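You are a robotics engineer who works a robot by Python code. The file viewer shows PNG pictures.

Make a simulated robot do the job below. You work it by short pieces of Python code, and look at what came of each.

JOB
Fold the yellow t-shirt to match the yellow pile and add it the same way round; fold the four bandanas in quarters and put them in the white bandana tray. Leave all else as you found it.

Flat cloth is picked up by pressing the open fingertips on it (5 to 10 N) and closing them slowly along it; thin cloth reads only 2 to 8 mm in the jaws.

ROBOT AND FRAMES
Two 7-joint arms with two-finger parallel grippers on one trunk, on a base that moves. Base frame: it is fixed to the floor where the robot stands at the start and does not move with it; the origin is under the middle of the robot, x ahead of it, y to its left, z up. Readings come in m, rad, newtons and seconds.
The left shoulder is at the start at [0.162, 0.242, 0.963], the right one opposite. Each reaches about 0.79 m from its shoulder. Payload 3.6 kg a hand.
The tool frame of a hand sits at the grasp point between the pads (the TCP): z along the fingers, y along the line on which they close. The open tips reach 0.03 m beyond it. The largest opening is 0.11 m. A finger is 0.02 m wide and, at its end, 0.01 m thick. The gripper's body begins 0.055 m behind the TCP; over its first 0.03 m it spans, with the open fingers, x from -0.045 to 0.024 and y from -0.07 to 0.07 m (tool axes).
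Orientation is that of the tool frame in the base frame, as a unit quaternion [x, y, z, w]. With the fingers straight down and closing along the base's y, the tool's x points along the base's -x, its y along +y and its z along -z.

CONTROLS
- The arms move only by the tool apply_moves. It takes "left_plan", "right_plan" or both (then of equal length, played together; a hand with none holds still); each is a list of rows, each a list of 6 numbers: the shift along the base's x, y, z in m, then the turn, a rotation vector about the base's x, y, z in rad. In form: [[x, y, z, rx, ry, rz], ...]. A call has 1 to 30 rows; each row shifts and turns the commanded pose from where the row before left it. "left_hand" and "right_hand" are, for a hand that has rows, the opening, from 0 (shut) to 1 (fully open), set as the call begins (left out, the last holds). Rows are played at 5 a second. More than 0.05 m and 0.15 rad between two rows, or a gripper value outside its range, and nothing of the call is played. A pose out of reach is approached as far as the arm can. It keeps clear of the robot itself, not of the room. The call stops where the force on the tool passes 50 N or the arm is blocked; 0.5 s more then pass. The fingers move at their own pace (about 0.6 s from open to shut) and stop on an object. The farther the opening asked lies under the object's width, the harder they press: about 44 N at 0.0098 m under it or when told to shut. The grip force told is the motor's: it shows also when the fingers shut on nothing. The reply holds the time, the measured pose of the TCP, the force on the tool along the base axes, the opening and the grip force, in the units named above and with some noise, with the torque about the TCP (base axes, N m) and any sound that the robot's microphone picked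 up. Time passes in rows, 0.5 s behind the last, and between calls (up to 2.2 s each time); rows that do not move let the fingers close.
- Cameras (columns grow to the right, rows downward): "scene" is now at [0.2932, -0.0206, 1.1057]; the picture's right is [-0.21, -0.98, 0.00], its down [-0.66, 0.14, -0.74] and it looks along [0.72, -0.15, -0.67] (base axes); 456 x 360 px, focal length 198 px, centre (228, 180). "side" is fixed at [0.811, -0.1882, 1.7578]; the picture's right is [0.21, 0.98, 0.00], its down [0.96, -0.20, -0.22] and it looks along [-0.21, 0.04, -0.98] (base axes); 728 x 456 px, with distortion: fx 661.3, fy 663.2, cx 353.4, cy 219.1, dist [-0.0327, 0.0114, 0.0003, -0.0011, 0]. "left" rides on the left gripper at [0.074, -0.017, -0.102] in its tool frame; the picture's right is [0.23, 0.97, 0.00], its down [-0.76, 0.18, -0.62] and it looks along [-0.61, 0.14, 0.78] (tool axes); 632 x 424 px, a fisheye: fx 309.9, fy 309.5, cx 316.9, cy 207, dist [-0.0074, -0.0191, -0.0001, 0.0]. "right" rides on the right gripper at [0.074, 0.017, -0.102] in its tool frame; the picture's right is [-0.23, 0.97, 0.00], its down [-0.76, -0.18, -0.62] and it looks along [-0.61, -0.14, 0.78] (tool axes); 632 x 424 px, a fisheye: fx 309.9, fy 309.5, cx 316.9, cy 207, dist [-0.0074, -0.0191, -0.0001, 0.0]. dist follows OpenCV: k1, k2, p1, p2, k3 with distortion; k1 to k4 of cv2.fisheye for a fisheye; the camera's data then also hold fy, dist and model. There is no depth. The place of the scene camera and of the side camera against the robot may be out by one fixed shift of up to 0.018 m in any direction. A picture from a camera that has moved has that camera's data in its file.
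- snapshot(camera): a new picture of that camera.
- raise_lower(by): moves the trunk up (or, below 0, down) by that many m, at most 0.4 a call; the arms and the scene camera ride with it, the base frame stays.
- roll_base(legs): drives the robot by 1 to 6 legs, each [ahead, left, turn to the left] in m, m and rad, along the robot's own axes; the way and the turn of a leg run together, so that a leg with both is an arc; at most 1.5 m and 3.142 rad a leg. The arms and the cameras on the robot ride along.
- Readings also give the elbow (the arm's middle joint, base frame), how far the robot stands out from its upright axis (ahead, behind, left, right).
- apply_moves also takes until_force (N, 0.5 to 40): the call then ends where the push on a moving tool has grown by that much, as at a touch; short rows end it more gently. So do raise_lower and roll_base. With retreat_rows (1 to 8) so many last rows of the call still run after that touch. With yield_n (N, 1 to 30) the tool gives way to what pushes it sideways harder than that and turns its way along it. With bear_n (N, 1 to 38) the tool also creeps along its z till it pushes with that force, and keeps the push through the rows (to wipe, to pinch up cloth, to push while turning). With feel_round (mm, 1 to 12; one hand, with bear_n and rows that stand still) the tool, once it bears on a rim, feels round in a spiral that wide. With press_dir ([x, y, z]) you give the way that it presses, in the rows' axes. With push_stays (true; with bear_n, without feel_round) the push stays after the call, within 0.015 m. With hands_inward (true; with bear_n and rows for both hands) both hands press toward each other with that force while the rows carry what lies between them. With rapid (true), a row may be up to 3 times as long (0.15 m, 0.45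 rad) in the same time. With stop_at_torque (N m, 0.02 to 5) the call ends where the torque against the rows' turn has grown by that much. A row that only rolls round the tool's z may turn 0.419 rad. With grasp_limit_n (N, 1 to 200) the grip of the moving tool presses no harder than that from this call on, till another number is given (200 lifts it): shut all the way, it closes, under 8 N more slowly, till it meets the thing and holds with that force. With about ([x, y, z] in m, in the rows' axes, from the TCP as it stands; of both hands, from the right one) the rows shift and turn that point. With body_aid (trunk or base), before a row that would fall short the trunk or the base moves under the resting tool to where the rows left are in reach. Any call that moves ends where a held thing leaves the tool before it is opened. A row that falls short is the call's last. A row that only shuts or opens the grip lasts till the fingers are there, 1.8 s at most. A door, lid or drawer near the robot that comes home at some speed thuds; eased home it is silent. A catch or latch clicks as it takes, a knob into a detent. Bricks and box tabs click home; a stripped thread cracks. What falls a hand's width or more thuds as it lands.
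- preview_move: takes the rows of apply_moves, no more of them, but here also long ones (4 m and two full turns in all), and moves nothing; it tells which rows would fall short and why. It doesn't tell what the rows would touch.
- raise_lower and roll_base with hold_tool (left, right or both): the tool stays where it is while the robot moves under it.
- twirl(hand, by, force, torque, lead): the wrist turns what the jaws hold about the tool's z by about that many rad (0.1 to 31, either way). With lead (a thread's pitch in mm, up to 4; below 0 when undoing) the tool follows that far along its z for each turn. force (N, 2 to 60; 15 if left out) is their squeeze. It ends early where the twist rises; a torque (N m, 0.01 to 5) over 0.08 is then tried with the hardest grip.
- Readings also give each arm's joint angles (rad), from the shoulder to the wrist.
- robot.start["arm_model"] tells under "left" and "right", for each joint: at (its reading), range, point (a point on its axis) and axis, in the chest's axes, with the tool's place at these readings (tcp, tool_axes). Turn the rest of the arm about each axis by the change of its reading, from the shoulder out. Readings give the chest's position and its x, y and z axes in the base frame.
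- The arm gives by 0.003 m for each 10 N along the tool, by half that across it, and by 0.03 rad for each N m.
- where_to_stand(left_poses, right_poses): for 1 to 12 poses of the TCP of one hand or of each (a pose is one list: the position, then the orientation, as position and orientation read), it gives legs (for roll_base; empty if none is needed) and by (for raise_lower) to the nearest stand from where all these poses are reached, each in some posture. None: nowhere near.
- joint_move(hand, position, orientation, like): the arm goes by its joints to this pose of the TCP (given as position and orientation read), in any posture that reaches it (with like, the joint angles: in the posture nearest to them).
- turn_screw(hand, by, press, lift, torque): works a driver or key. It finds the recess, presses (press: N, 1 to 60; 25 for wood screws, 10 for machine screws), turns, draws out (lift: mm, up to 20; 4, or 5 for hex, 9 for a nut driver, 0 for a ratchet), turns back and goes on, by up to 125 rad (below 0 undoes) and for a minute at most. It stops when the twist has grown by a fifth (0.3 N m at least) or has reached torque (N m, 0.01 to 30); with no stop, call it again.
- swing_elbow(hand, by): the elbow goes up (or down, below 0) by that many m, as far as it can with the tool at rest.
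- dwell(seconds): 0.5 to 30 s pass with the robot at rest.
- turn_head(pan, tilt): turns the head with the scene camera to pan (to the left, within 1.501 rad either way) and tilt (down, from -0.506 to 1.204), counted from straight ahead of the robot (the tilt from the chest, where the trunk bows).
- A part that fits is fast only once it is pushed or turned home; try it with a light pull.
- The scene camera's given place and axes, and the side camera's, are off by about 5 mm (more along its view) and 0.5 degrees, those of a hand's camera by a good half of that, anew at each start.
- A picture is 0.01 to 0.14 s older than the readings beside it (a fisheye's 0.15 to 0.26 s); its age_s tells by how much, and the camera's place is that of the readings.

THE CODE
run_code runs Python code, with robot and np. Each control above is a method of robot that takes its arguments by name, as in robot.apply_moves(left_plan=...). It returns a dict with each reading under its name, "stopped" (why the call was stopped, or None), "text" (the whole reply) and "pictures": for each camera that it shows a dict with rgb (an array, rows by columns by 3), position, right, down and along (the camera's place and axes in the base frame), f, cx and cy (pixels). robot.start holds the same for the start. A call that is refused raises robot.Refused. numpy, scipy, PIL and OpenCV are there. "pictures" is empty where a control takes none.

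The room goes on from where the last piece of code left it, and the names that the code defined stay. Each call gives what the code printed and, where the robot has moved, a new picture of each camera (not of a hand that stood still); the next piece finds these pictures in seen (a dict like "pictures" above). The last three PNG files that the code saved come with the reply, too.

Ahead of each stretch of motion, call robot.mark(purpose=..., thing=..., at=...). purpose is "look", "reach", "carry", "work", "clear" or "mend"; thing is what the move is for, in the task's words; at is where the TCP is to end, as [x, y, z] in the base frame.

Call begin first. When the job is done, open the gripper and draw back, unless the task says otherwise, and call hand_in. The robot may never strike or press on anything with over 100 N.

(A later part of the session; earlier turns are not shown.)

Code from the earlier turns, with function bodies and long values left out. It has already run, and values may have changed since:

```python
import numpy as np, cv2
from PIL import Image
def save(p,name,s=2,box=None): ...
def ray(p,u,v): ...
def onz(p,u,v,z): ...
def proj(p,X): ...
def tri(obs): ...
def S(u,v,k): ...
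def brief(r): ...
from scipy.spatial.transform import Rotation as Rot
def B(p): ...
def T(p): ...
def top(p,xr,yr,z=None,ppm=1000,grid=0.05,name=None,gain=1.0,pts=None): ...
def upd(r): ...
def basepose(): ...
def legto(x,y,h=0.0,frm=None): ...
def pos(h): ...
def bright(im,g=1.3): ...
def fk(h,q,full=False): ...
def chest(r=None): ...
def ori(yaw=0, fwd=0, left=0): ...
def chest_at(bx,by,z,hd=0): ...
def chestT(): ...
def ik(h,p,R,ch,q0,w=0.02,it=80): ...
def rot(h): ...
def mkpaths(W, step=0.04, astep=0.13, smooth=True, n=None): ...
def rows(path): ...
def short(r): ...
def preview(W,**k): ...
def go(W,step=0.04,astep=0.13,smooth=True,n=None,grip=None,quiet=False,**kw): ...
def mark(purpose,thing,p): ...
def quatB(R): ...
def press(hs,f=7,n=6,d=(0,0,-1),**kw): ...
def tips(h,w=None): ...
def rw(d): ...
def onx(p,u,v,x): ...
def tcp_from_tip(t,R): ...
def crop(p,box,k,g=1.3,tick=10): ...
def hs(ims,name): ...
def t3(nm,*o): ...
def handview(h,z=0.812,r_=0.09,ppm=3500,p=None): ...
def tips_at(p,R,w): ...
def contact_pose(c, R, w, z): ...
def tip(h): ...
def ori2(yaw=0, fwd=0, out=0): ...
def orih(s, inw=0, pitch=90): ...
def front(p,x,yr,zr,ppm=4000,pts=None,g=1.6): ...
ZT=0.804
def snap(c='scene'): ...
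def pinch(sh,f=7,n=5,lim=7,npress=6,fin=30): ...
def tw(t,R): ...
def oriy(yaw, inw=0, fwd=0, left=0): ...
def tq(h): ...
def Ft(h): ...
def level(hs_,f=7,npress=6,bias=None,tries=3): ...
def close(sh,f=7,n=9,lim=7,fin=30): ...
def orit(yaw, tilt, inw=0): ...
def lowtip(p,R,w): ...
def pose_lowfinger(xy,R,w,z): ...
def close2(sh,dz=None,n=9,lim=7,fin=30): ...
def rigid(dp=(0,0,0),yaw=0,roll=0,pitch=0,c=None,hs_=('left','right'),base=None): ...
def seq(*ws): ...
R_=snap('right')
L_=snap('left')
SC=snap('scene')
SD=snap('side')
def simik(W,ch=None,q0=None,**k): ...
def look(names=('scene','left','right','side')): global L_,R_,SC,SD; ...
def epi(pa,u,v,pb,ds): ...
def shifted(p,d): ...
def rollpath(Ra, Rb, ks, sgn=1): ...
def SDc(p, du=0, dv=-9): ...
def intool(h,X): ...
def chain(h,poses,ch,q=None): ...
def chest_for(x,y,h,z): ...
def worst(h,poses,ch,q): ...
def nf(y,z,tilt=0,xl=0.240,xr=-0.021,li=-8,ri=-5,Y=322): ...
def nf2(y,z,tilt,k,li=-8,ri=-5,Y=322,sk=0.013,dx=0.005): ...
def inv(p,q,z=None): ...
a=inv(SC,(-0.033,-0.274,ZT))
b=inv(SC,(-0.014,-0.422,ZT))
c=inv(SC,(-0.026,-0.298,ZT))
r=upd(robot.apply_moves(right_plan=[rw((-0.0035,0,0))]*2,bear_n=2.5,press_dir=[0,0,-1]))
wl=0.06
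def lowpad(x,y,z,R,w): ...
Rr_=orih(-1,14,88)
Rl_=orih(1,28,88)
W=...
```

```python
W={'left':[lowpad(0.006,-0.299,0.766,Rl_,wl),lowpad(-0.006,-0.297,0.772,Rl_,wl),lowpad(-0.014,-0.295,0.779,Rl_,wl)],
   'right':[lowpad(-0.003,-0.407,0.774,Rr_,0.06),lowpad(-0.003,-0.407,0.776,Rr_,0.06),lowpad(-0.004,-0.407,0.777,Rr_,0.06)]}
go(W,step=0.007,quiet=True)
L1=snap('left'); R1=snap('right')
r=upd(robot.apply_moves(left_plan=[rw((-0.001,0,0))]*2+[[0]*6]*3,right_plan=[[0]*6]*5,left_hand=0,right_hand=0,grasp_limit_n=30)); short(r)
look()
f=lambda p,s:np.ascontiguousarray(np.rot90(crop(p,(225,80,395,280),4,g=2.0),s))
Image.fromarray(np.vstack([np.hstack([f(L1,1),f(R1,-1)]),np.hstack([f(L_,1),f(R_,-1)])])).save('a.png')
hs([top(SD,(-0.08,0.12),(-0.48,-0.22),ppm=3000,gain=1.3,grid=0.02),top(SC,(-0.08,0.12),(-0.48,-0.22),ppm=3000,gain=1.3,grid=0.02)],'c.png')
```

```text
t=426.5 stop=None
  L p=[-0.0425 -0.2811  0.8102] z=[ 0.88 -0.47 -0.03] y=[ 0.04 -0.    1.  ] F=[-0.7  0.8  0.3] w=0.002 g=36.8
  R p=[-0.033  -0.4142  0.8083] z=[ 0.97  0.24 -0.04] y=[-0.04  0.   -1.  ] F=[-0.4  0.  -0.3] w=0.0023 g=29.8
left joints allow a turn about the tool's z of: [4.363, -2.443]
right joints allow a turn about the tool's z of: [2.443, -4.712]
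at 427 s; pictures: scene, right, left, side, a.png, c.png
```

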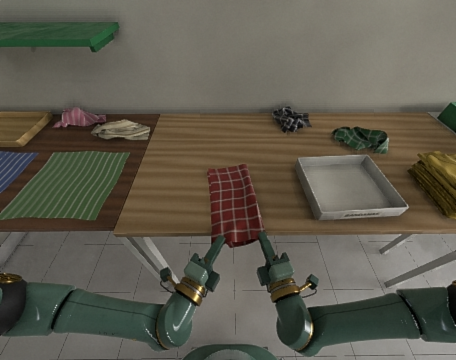

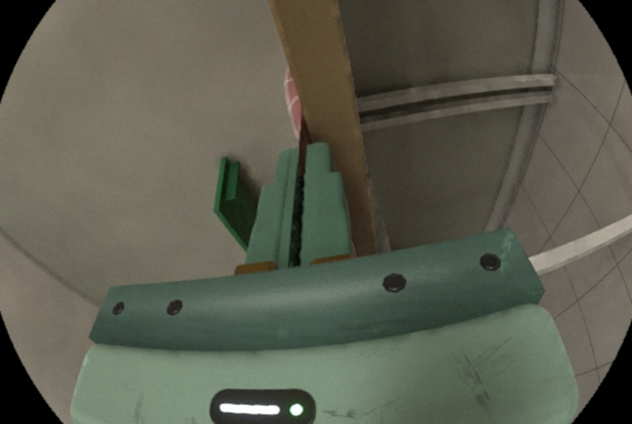

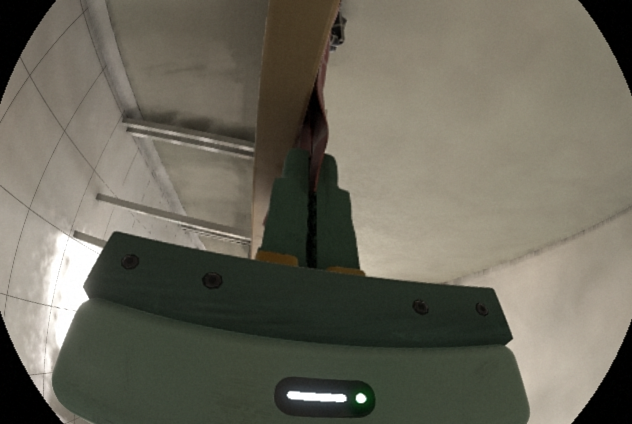

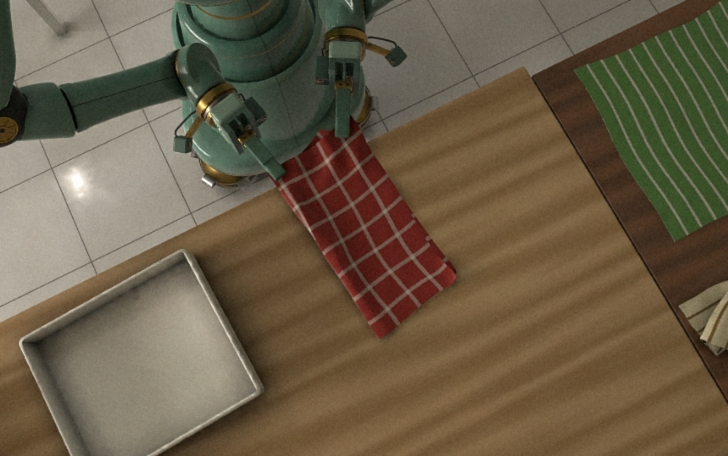

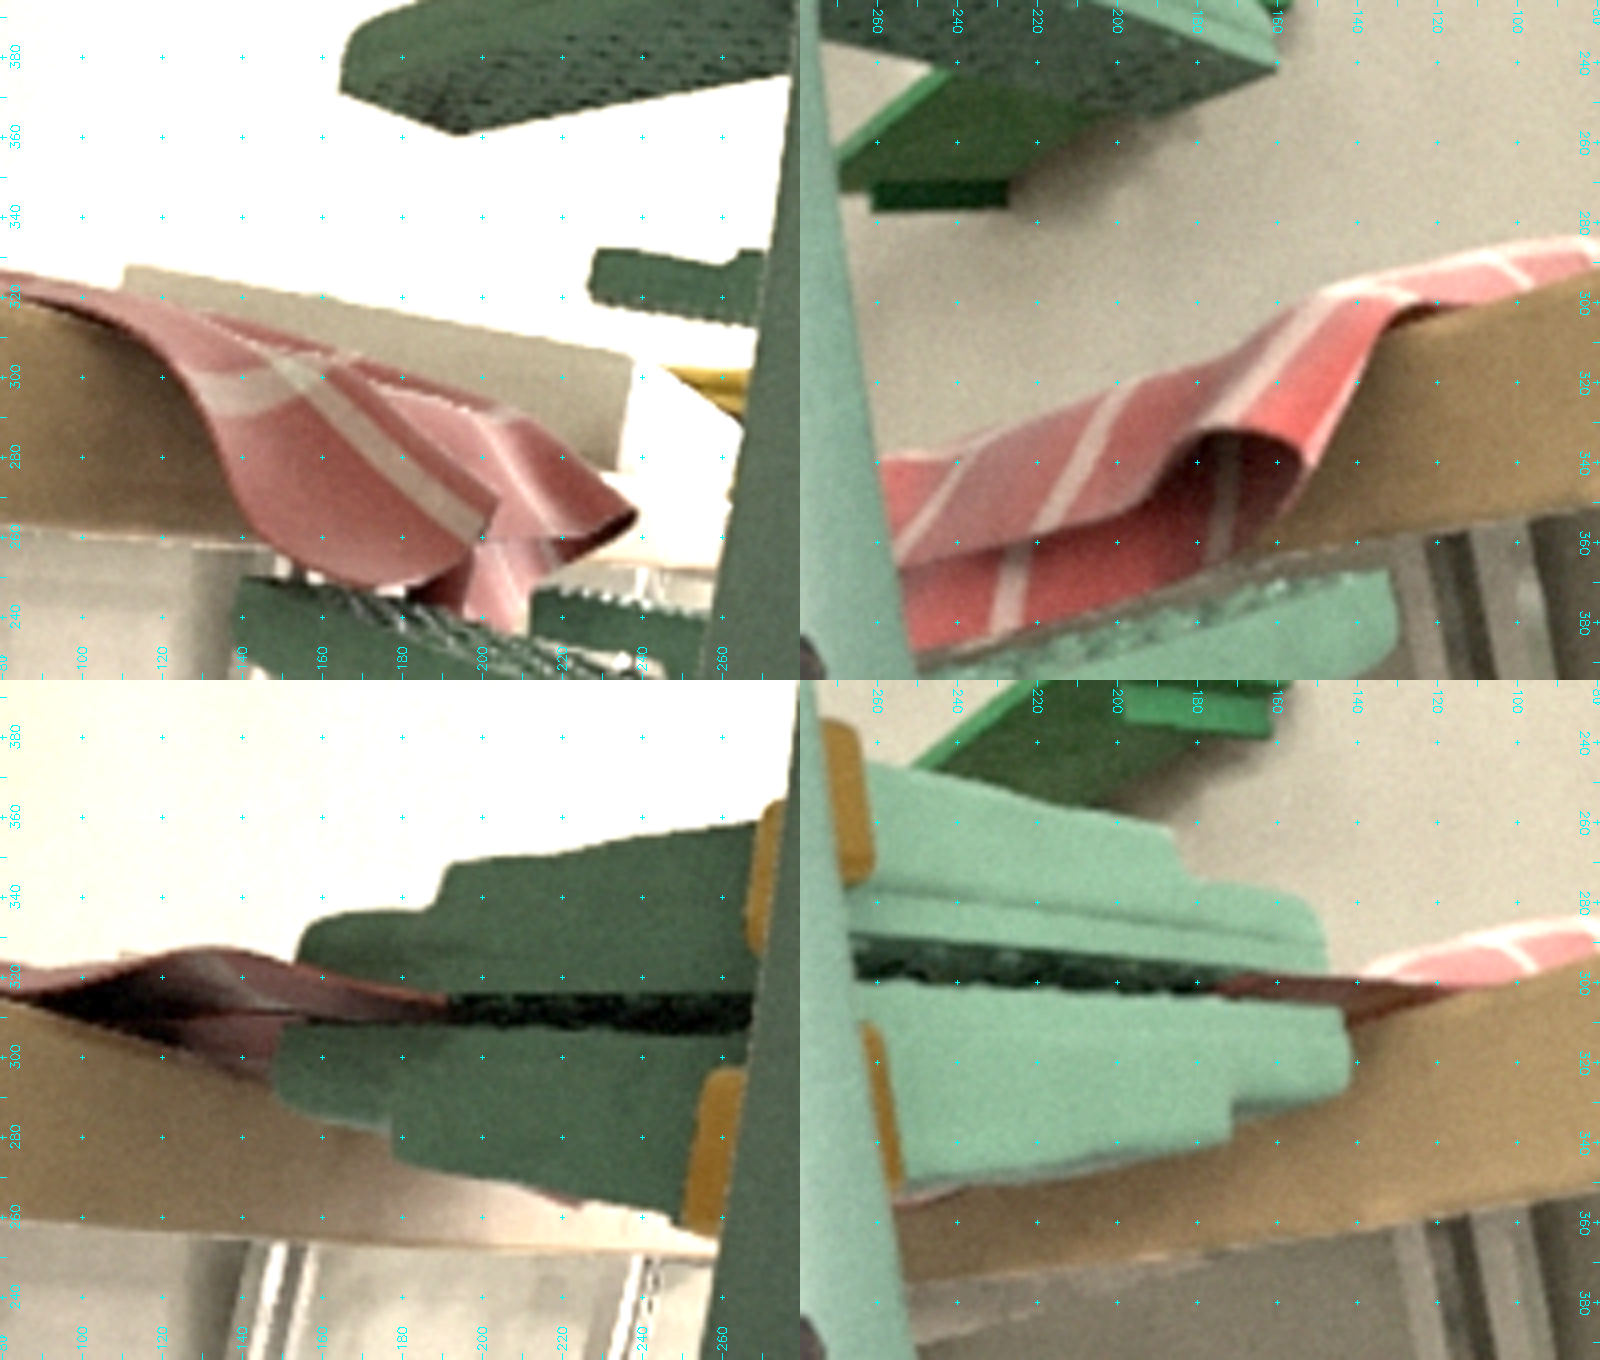

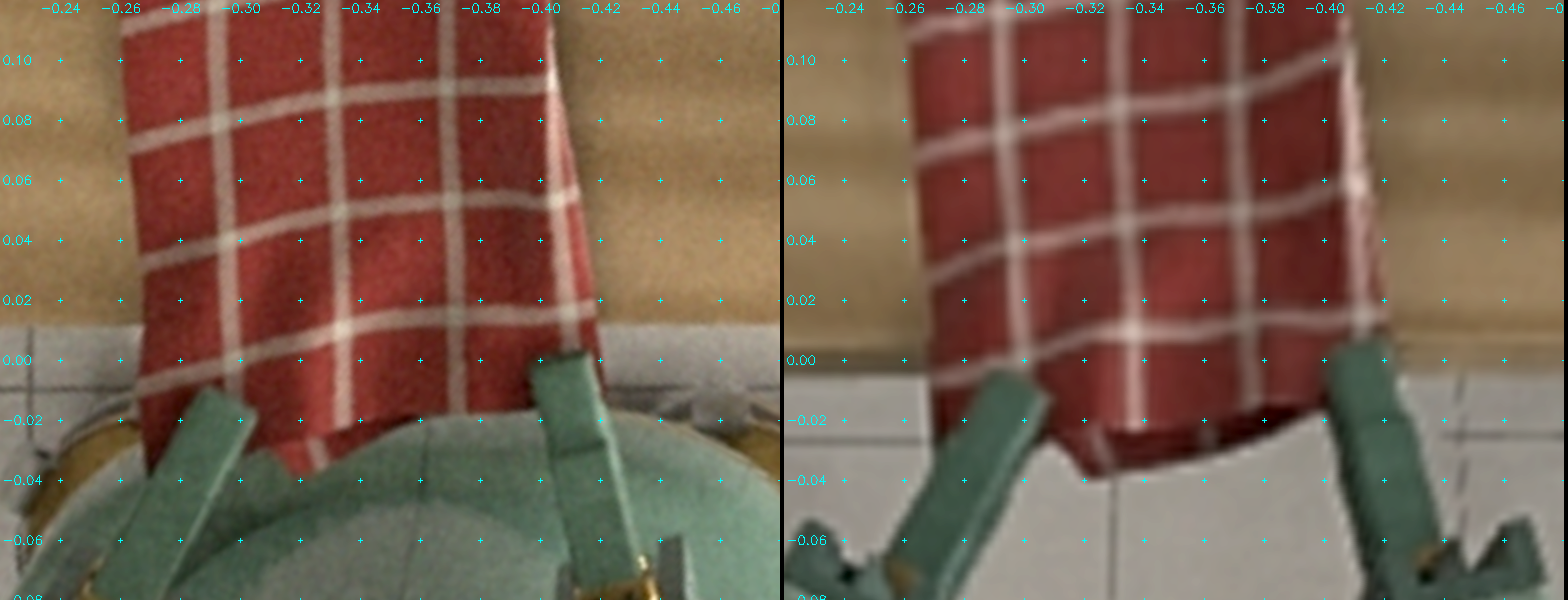

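```python
mark('mend','red bandana: line up the corners',(-0.04,-0.31,0.82))
Rr2=orih(-1,26,88)
W={'left':[(pos('left')+[0.002,-0.004,0.012],None),(pos('left')+[0.004,-0.032,0.012],None)],
   'right':[tw((-0.006,-0.409,0.806),orih(-1,18,88)),tw((-0.007,-0.415,0.806),Rr2)]}
go(W,step=0.008,grip={'right':0.04})
look()
Image.fromarray(np.hstack([f(L_,1),f(R_,-1)])).save('a.png')
hs([top(SD,(-0.08,0.32),(-0.48,-0.22),ppm=2200,gain=1.3,grid=0.02),top(SC,(-0.08,0.32),(-0.48,-0.22),ppm=2200,gain=1.3,grid=0.02)],'c.png')
```

```text
t=428.7 stop=None
  L p=[-0.0386 -0.313   0.8217] z=[ 0.88 -0.47 -0.03] y=[ 0.04 -0.    1.  ] F=[-0.3  1.   0.2] w=0.002 g=26.6
  R p=[-0.0338 -0.4285  0.8071] z=[ 0.9   0.44 -0.03] y=[-0.04 -0.   -1.  ] F=[-1.2  0.1 -0.1] w=0.0403 g=0.2
left joints allow a turn about the tool's z of: [4.538, -2.618]
right joints allow a turn about the tool's z of: [2.269, -4.363]
at 429 s; pictures: scene, right, left, side, a.png, c.png
```

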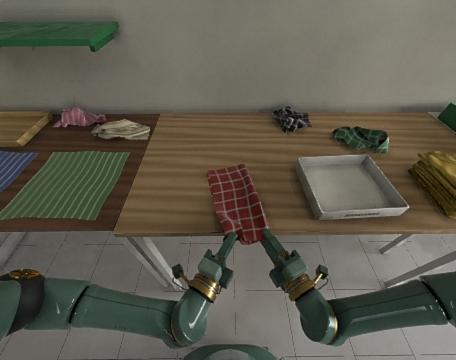

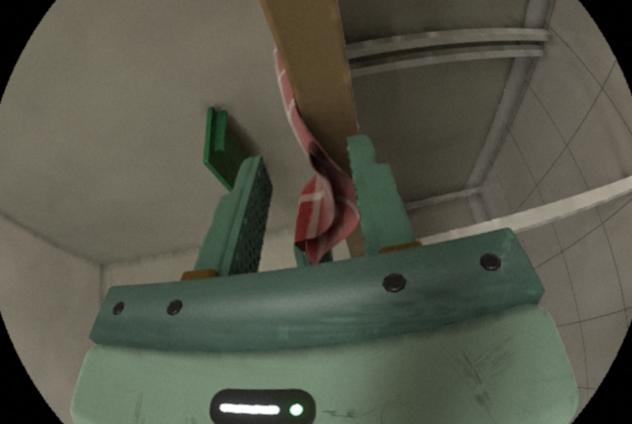

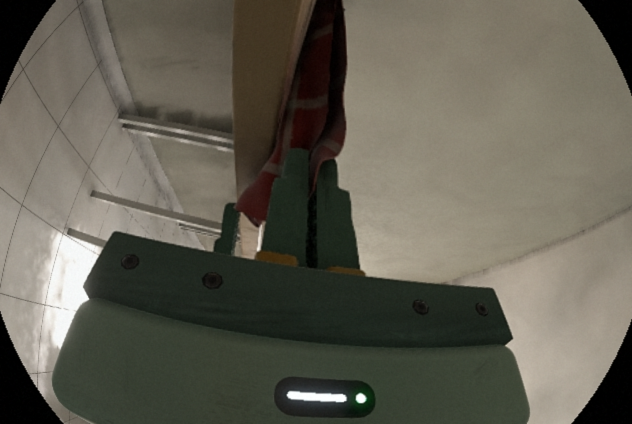

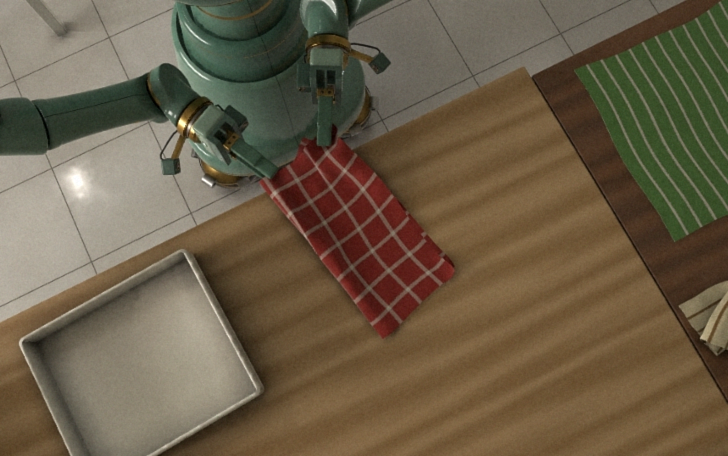

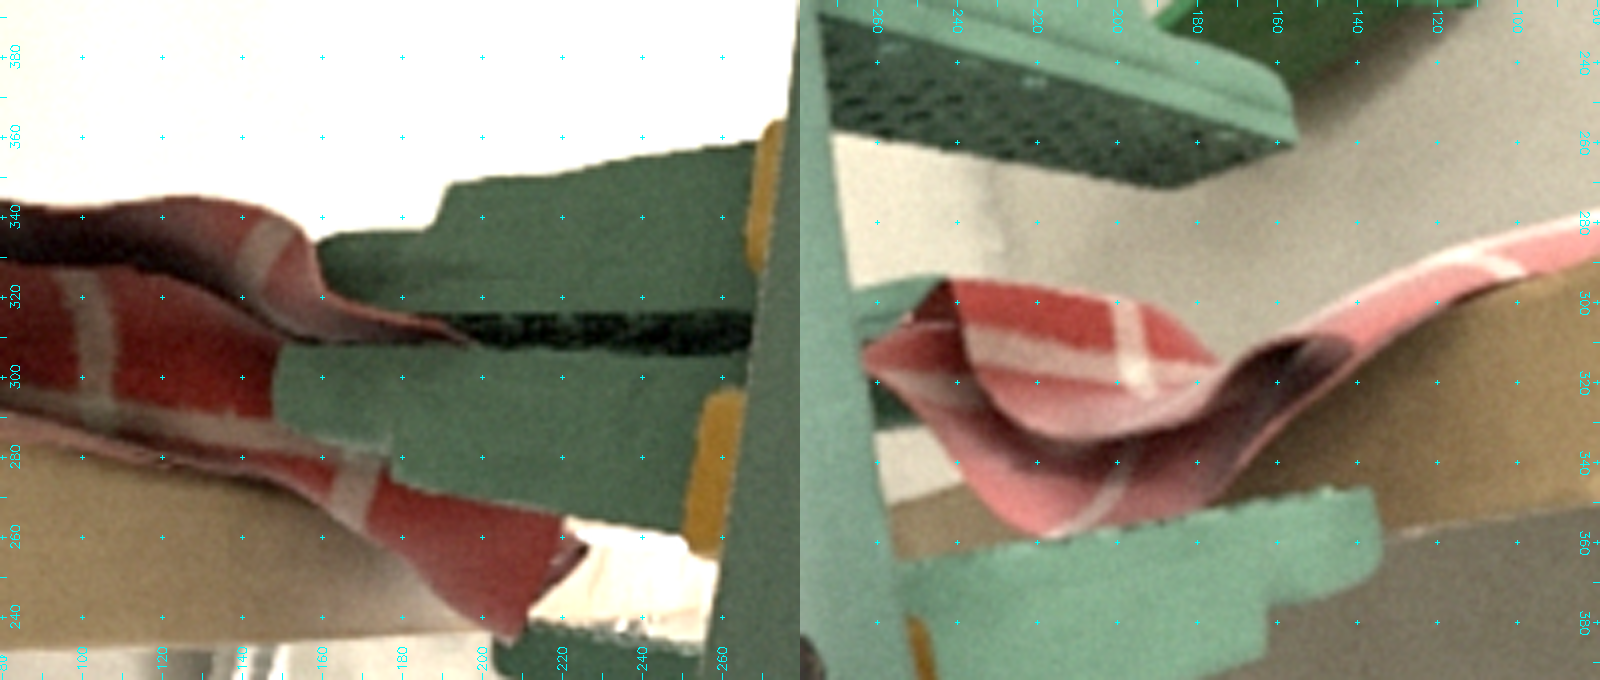

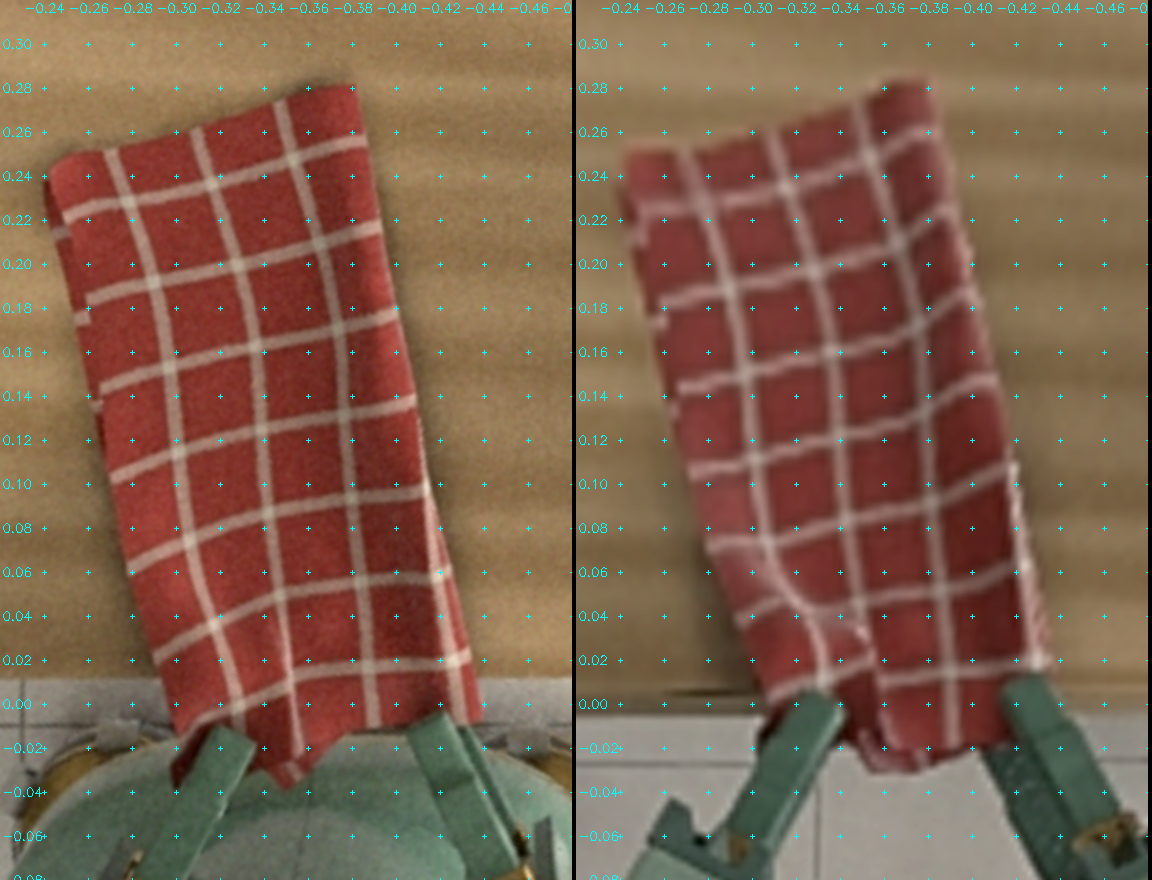

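```python
mark('reach','red bandana: fold end',(-0.032,-0.425,0.805))
W={'left':[(pos('left')+[-0.003,0.022,-0.006],None)],'right':[tw((-0.004,-0.416,0.802),orih(-1,20,88))]}
go(W,step=0.008)
look()
Image.fromarray(np.hstack([f(L_,1),f(R_,-1)])).save('a.png')
hs([top(SD,(-0.08,0.12),(-0.48,-0.22),ppm=3000,gain=1.3,grid=0.02),top(SC,(-0.08,0.12),(-0.48,-0.22),ppm=3000,gain=1.3,grid=0.02)],'c.png')
```

```text
t=429.8 stop=None
  L p=[-0.0414 -0.2906  0.8155] z=[ 0.88 -0.47 -0.04] y=[ 0.04 -0.    1.  ] F=[-0.2  0.8  0.1] w=0.002 g=26.8
  R p=[-0.033  -0.4253  0.8029] z=[ 0.94  0.34 -0.03] y=[-0.03  0.   -1.  ] F=[-0.6 -0.  -0.2] w=0.0403 g=0.2
left joints allow a turn about the tool's z of: [4.363, -2.443]
right joints allow a turn about the tool's z of: [2.269, -4.538]
at 430 s; pictures: scene, right, left, side, a.png, c.png
```

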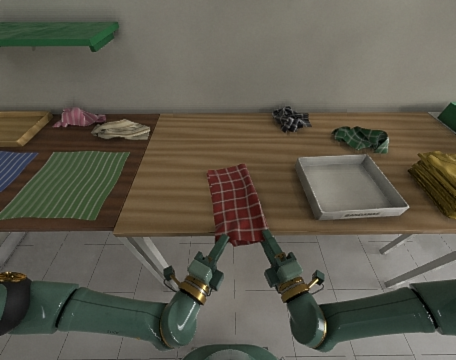

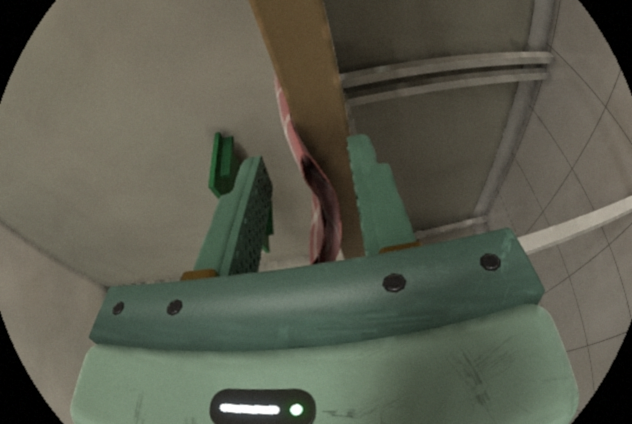

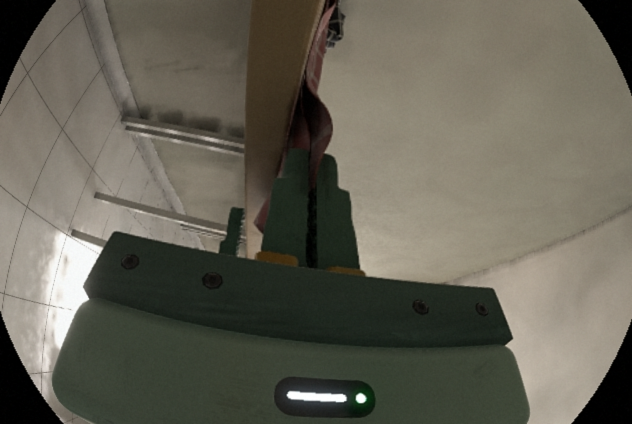

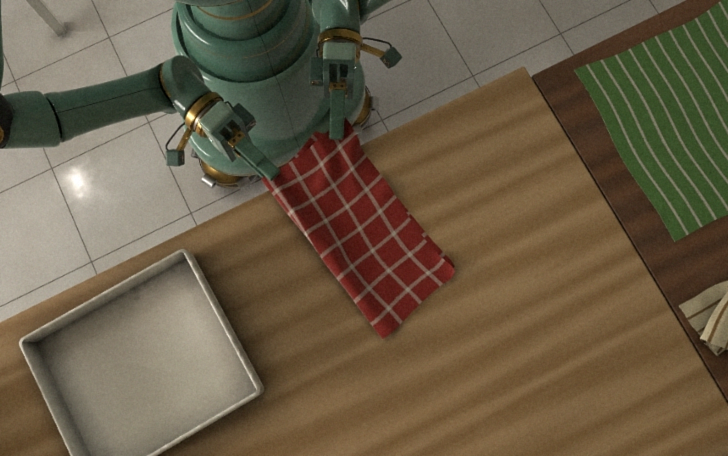

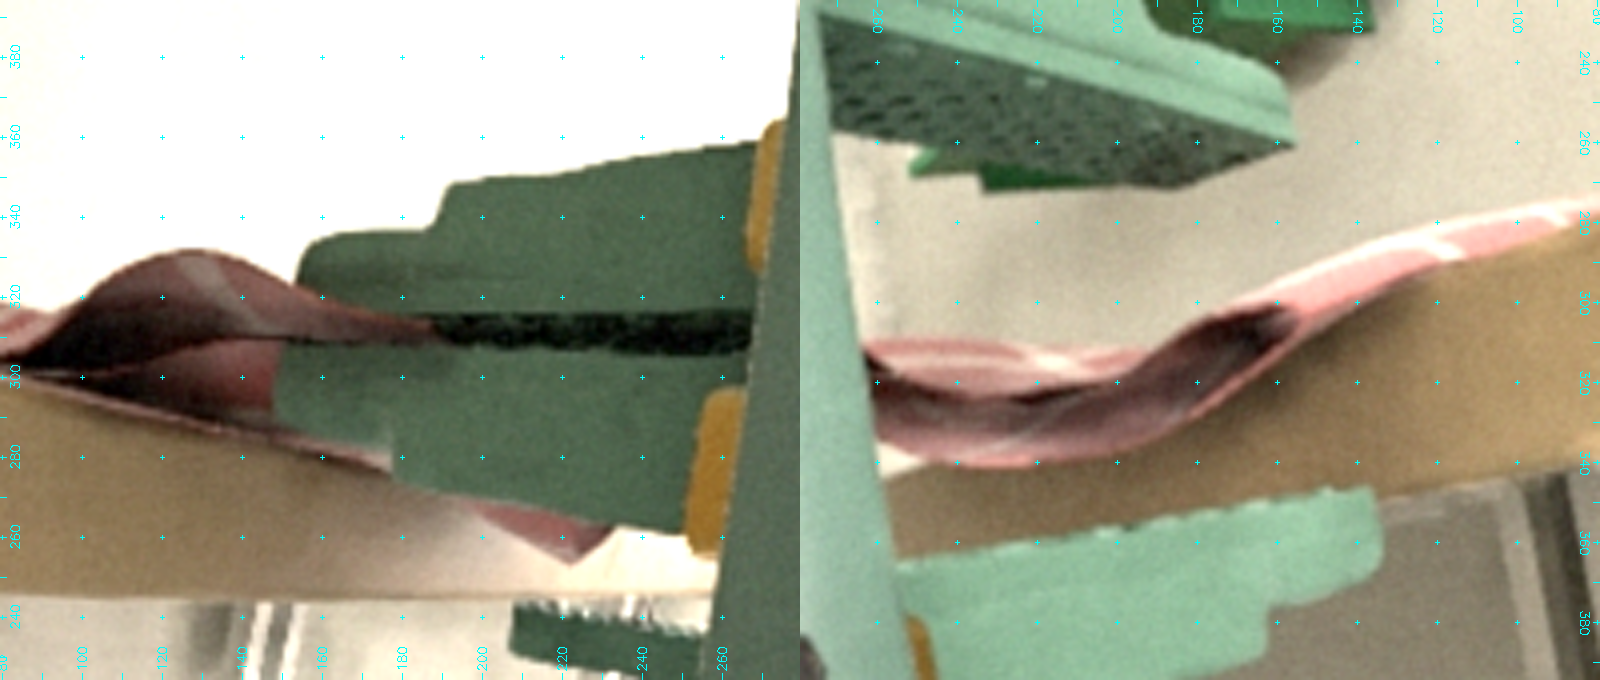

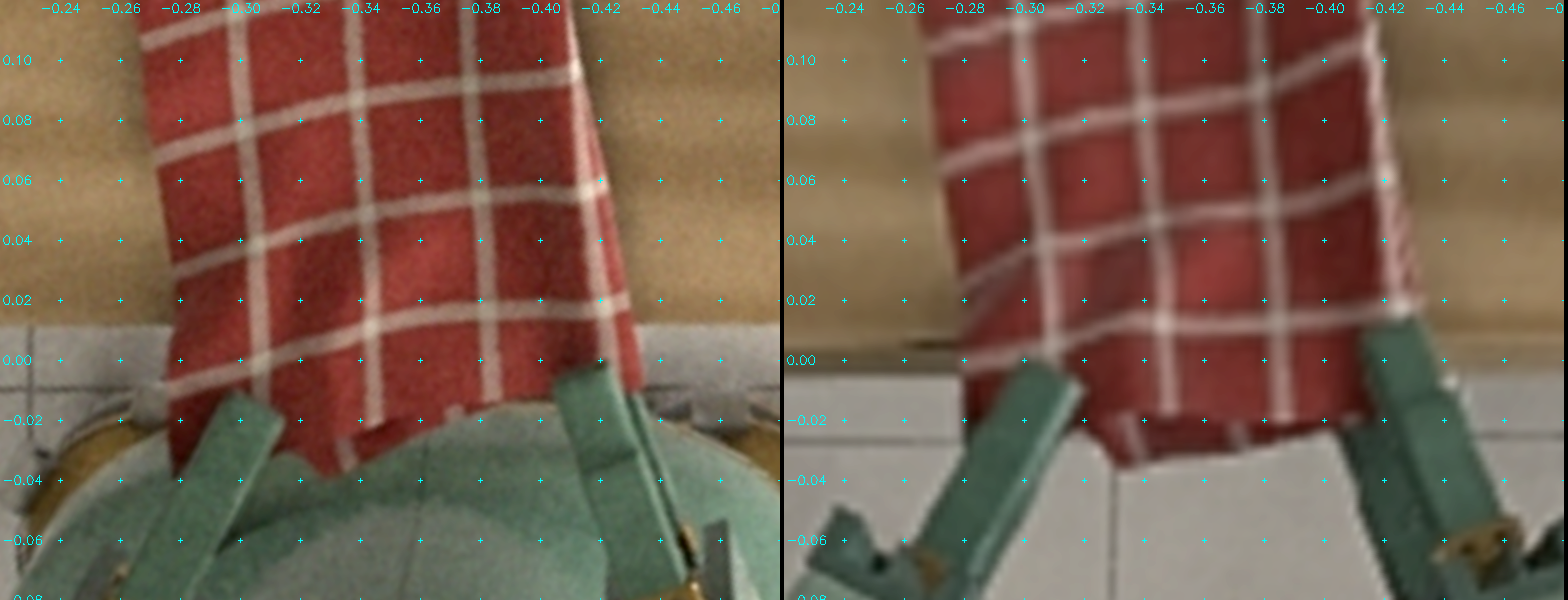

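```python
r=upd(robot.apply_moves(right_plan=[rw((0.001,-0.003,0.003))]+[[0]*6]*4,right_hand=0,grasp_limit_n=30)); short(r)
mark('carry','red bandana to the white tray',(0.1,-0.7,1.17))
W=seq(rigid((0.012,0.005,0.06),yaw=-3,pitch=-15),rigid((0.07,0.02,0.18),yaw=-7,pitch=-35),rigid((0.14,0.035,0.28),yaw=-8,pitch=-45),rigid((0.17,0.04,0.335),yaw=-8,pitch=-48))
simik(W); preview(W)
```

```text
t=431.4 stop=None
  L p=[-0.0413 -0.2906  0.8155] z=[ 0.88 -0.47 -0.03] y=[ 0.04 -0.    1.  ] F=[-0.2  0.7  0.1] w=0.002 g=26.8
  R p=[-0.0315 -0.4289  0.8058] z=[ 0.94  0.34 -0.03] y=[-0.03  0.   -1.  ] F=[-0.9  0.  -0.2] w=0.0023 g=31.1
right joints allow a turn about the tool's z of: [2.269, -4.538]
left worst 0.0001 min [ 0.77  0.55 -1.87  1.78 -0.8  -1.42 -0.42] max [ 2.04  0.82 -1.66  2.34  1.81 -0.8   0.82] low elbow [-0.2   0.06  0.95]
right worst 0.0002 min [ 0.83  0.45 -1.97  1.8  -0.72 -1.89  0.2 ] max [ 1.71  0.75 -1.16  2.41  1.65 -1.56  1.  ] low elbow [-0.2  -0.73  0.97]
rows 11 every row is in reach
at 431 s; pictures: scene, right, side
```

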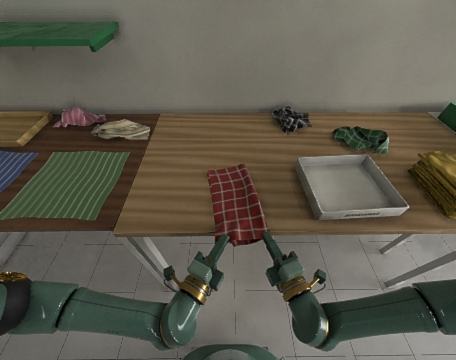

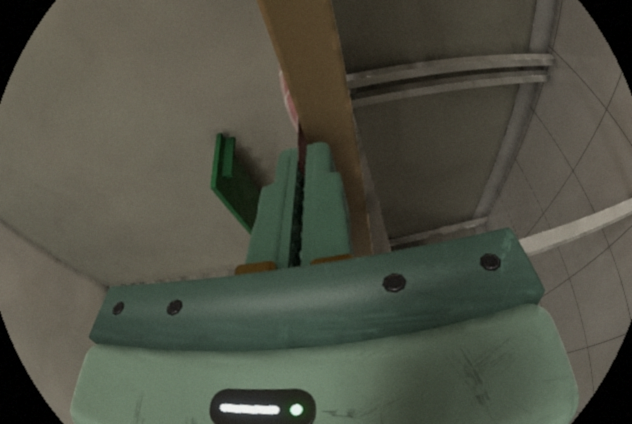

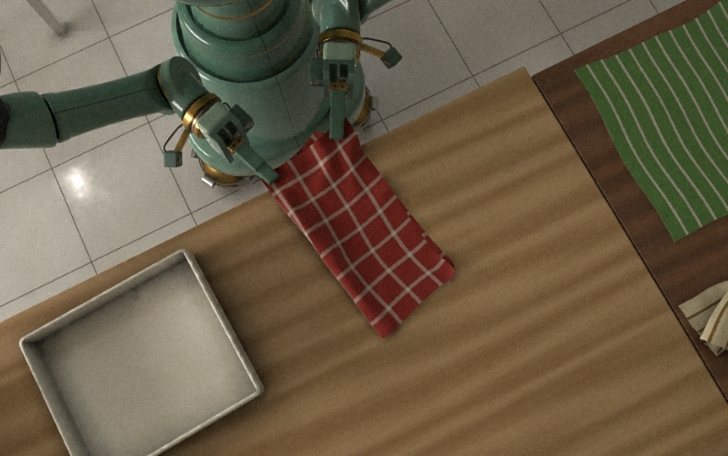

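```python
bs={'left':(pos('left')+[0,0,-0.005],rot('left')),'right':(pos('right')+[0,0,0.005],rot('right'))}
W=seq(rigid((0.012,0.005,0.06),yaw=-3,pitch=-15,base=bs),rigid((0.07,0.02,0.18),yaw=-7,pitch=-35,base=bs),rigid((0.14,0.035,0.28),yaw=-8,pitch=-45,base=bs),rigid((0.17,0.04,0.335),yaw=-8,pitch=-48,base=bs))
go(W,step=0.03)
look(); print(tip('left'),tip('right'))
hs([crop(SC,(170,60,300,260),5),crop(SD,(260,60,480,330),4)],'c.png')
```

```text
t=434.7 stop=None
  L p=[ 0.1467 -0.2475  1.1622] z=[ 0.52 -0.58 -0.62] y=[ 0.76 -0.01  0.65] F=[-0.2  0.4  0. ] w=0.002 g=26.8
  R p=[ 0.1404 -0.3843  1.1688] z=[ 0.64  0.21 -0.74] y=[-0.76  0.01 -0.65] F=[-0.8  0.  -0.1] w=0.0023 g=26.5
left joints allow a turn about the tool's z of: [2.618, -4.363]
right joints allow a turn about the tool's z of: [2.793, -3.142]
[ 0.1623 -0.265   1.1435] [ 0.1595 -0.378   1.1465]
at 437 s; pictures: scene, right, left, side, c.png
```

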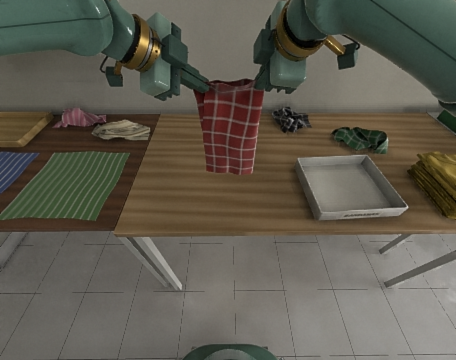

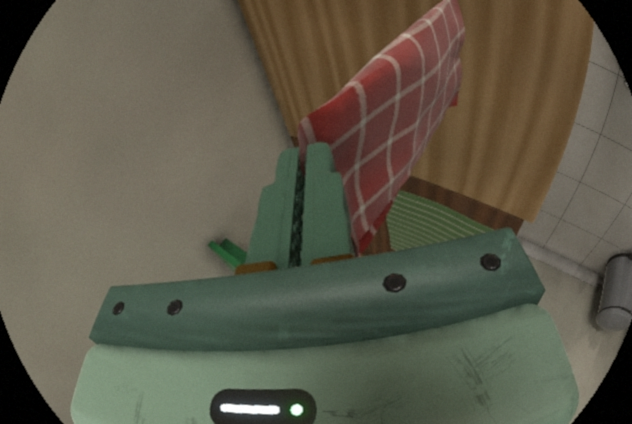

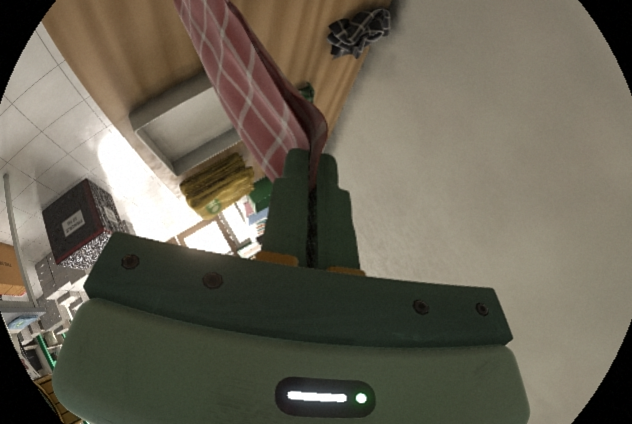

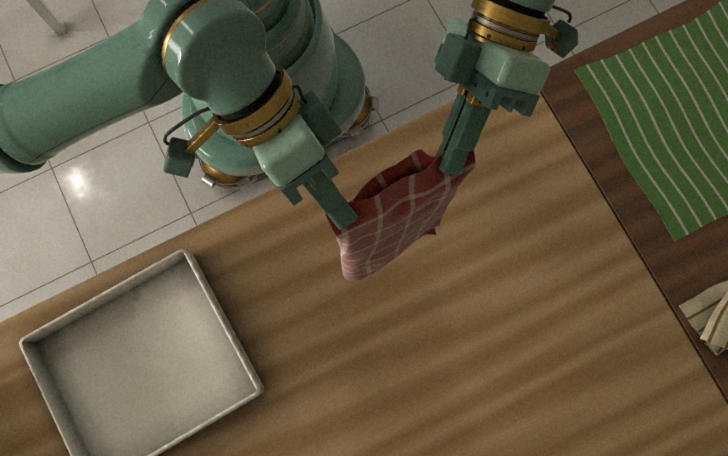

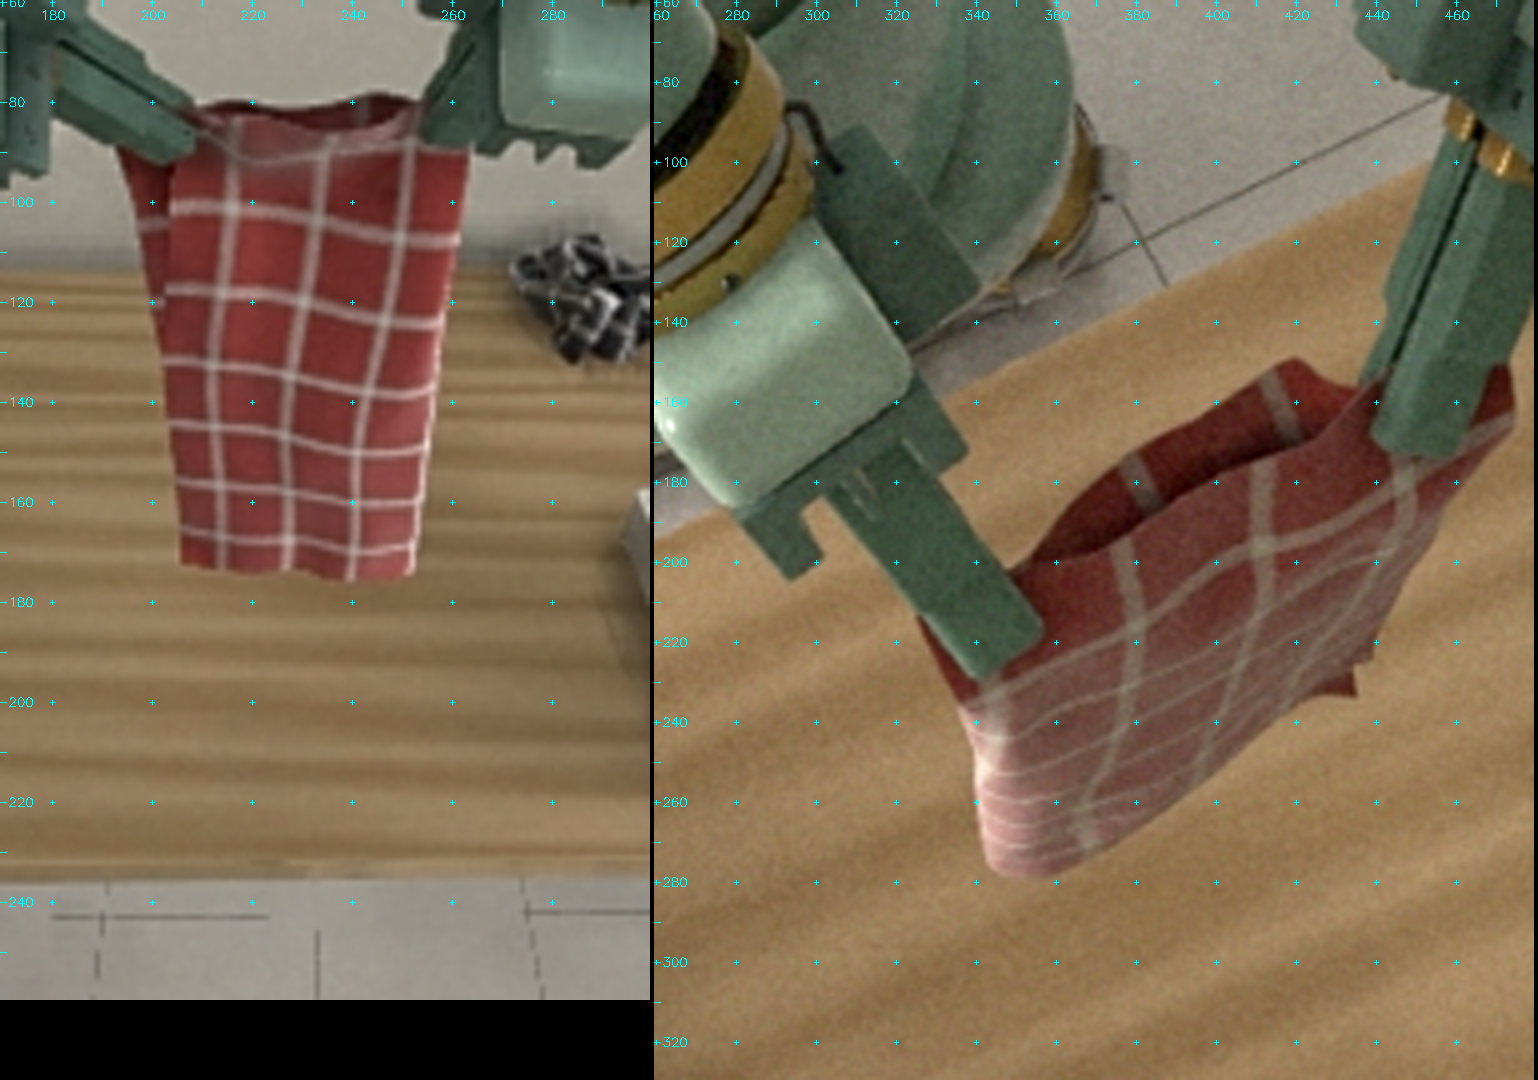

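```python
t3('bl',(SC,206,172),(SD,438,224))
t3('br',(SC,252.5,175),(SD,343,272),(R_,455,-2))
t3('br',(SC,252.5,175),(SD,343,272))
print(basepose())
```

```text
bl [ 0.1807 -0.2459  0.8684] [0.0012, 0.0012]
br [ 0.176  -0.3918  0.8584] [0.0043, 0.0035, 0.0042]
br [ 0.1784 -0.3935  0.8566] [0.003, 0.003]
[-0.4316 -0.3184 -0.0027]
at 437 s; pictures: none, as the robot has not moved
```

```python
W=seq(rigid((-0.135,0,0.008),pitch=-6)); simik(W); go(W,step=0.03,quiet=True)
TH=np.radians(3.0); TC=np.array([0.160,-0.695]); tx=np.array([np.cos(TH),np.sin(TH)]); ty=np.array([-np.sin(TH),np.cos(TH)])
b=basepose(); mid=(tip('left')+tip('right'))/2; rel=Rot.from_euler('z',-b[2]).as_matrix()[:2,:2]@(mid[:2]-b[:2]); print(rel)
tgt=TC-0.090*tx-0.002*ty; bt=tgt-rel[0]*tx-rel[1]*ty; print(bt)
r=upd(robot.roll_base(legs=[legto(bt[0],bt[1],TH)])); short(r); print(basepose(),tip('left'),tip('right'))
look()
hs([crop(SC,(150,60,320,290),4),crop(SD,(0,180,280,456),3)],'c.png')
```

```text
left worst 0.0 min [ 2.04  0.72 -1.73  1.8   1.76 -0.96 -0.41] max [ 2.23  0.88 -1.71  2.26  1.79 -0.85  0.01] low elbow [-0.12  0.1   1.27]
right worst 0.0 min [ 1.7   0.44 -1.24  1.78  1.64 -2.02  0.19] max [ 1.9   0.53 -1.16  2.18  2.01 -1.87  0.65] low elbow [-0.07 -0.68  1.2 ]
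[ 0.4472 -0.0973]
[-0.3815 -0.6279]
t=441.2 stop=None
  L p=[ 0.0024 -0.6385  1.1712] z=[ 0.35 -0.65 -0.67] y=[ 0.82 -0.13  0.56] F=[0.1 0.5 0. ] w=0.002 g=26.5
  R p=[-0.0247 -0.7738  1.1789] z=[ 0.58  0.12 -0.81] y=[-0.81  0.14 -0.56] F=[-0.8  0.6 -0.1] w=0.0023 g=26.0
[-0.4463 -0.6443  0.0466] [ 0.013 -0.658  1.151] [-0.0074 -0.7703  1.1547]
at 441 s; pictures: scene, right, left, side, c.png
```

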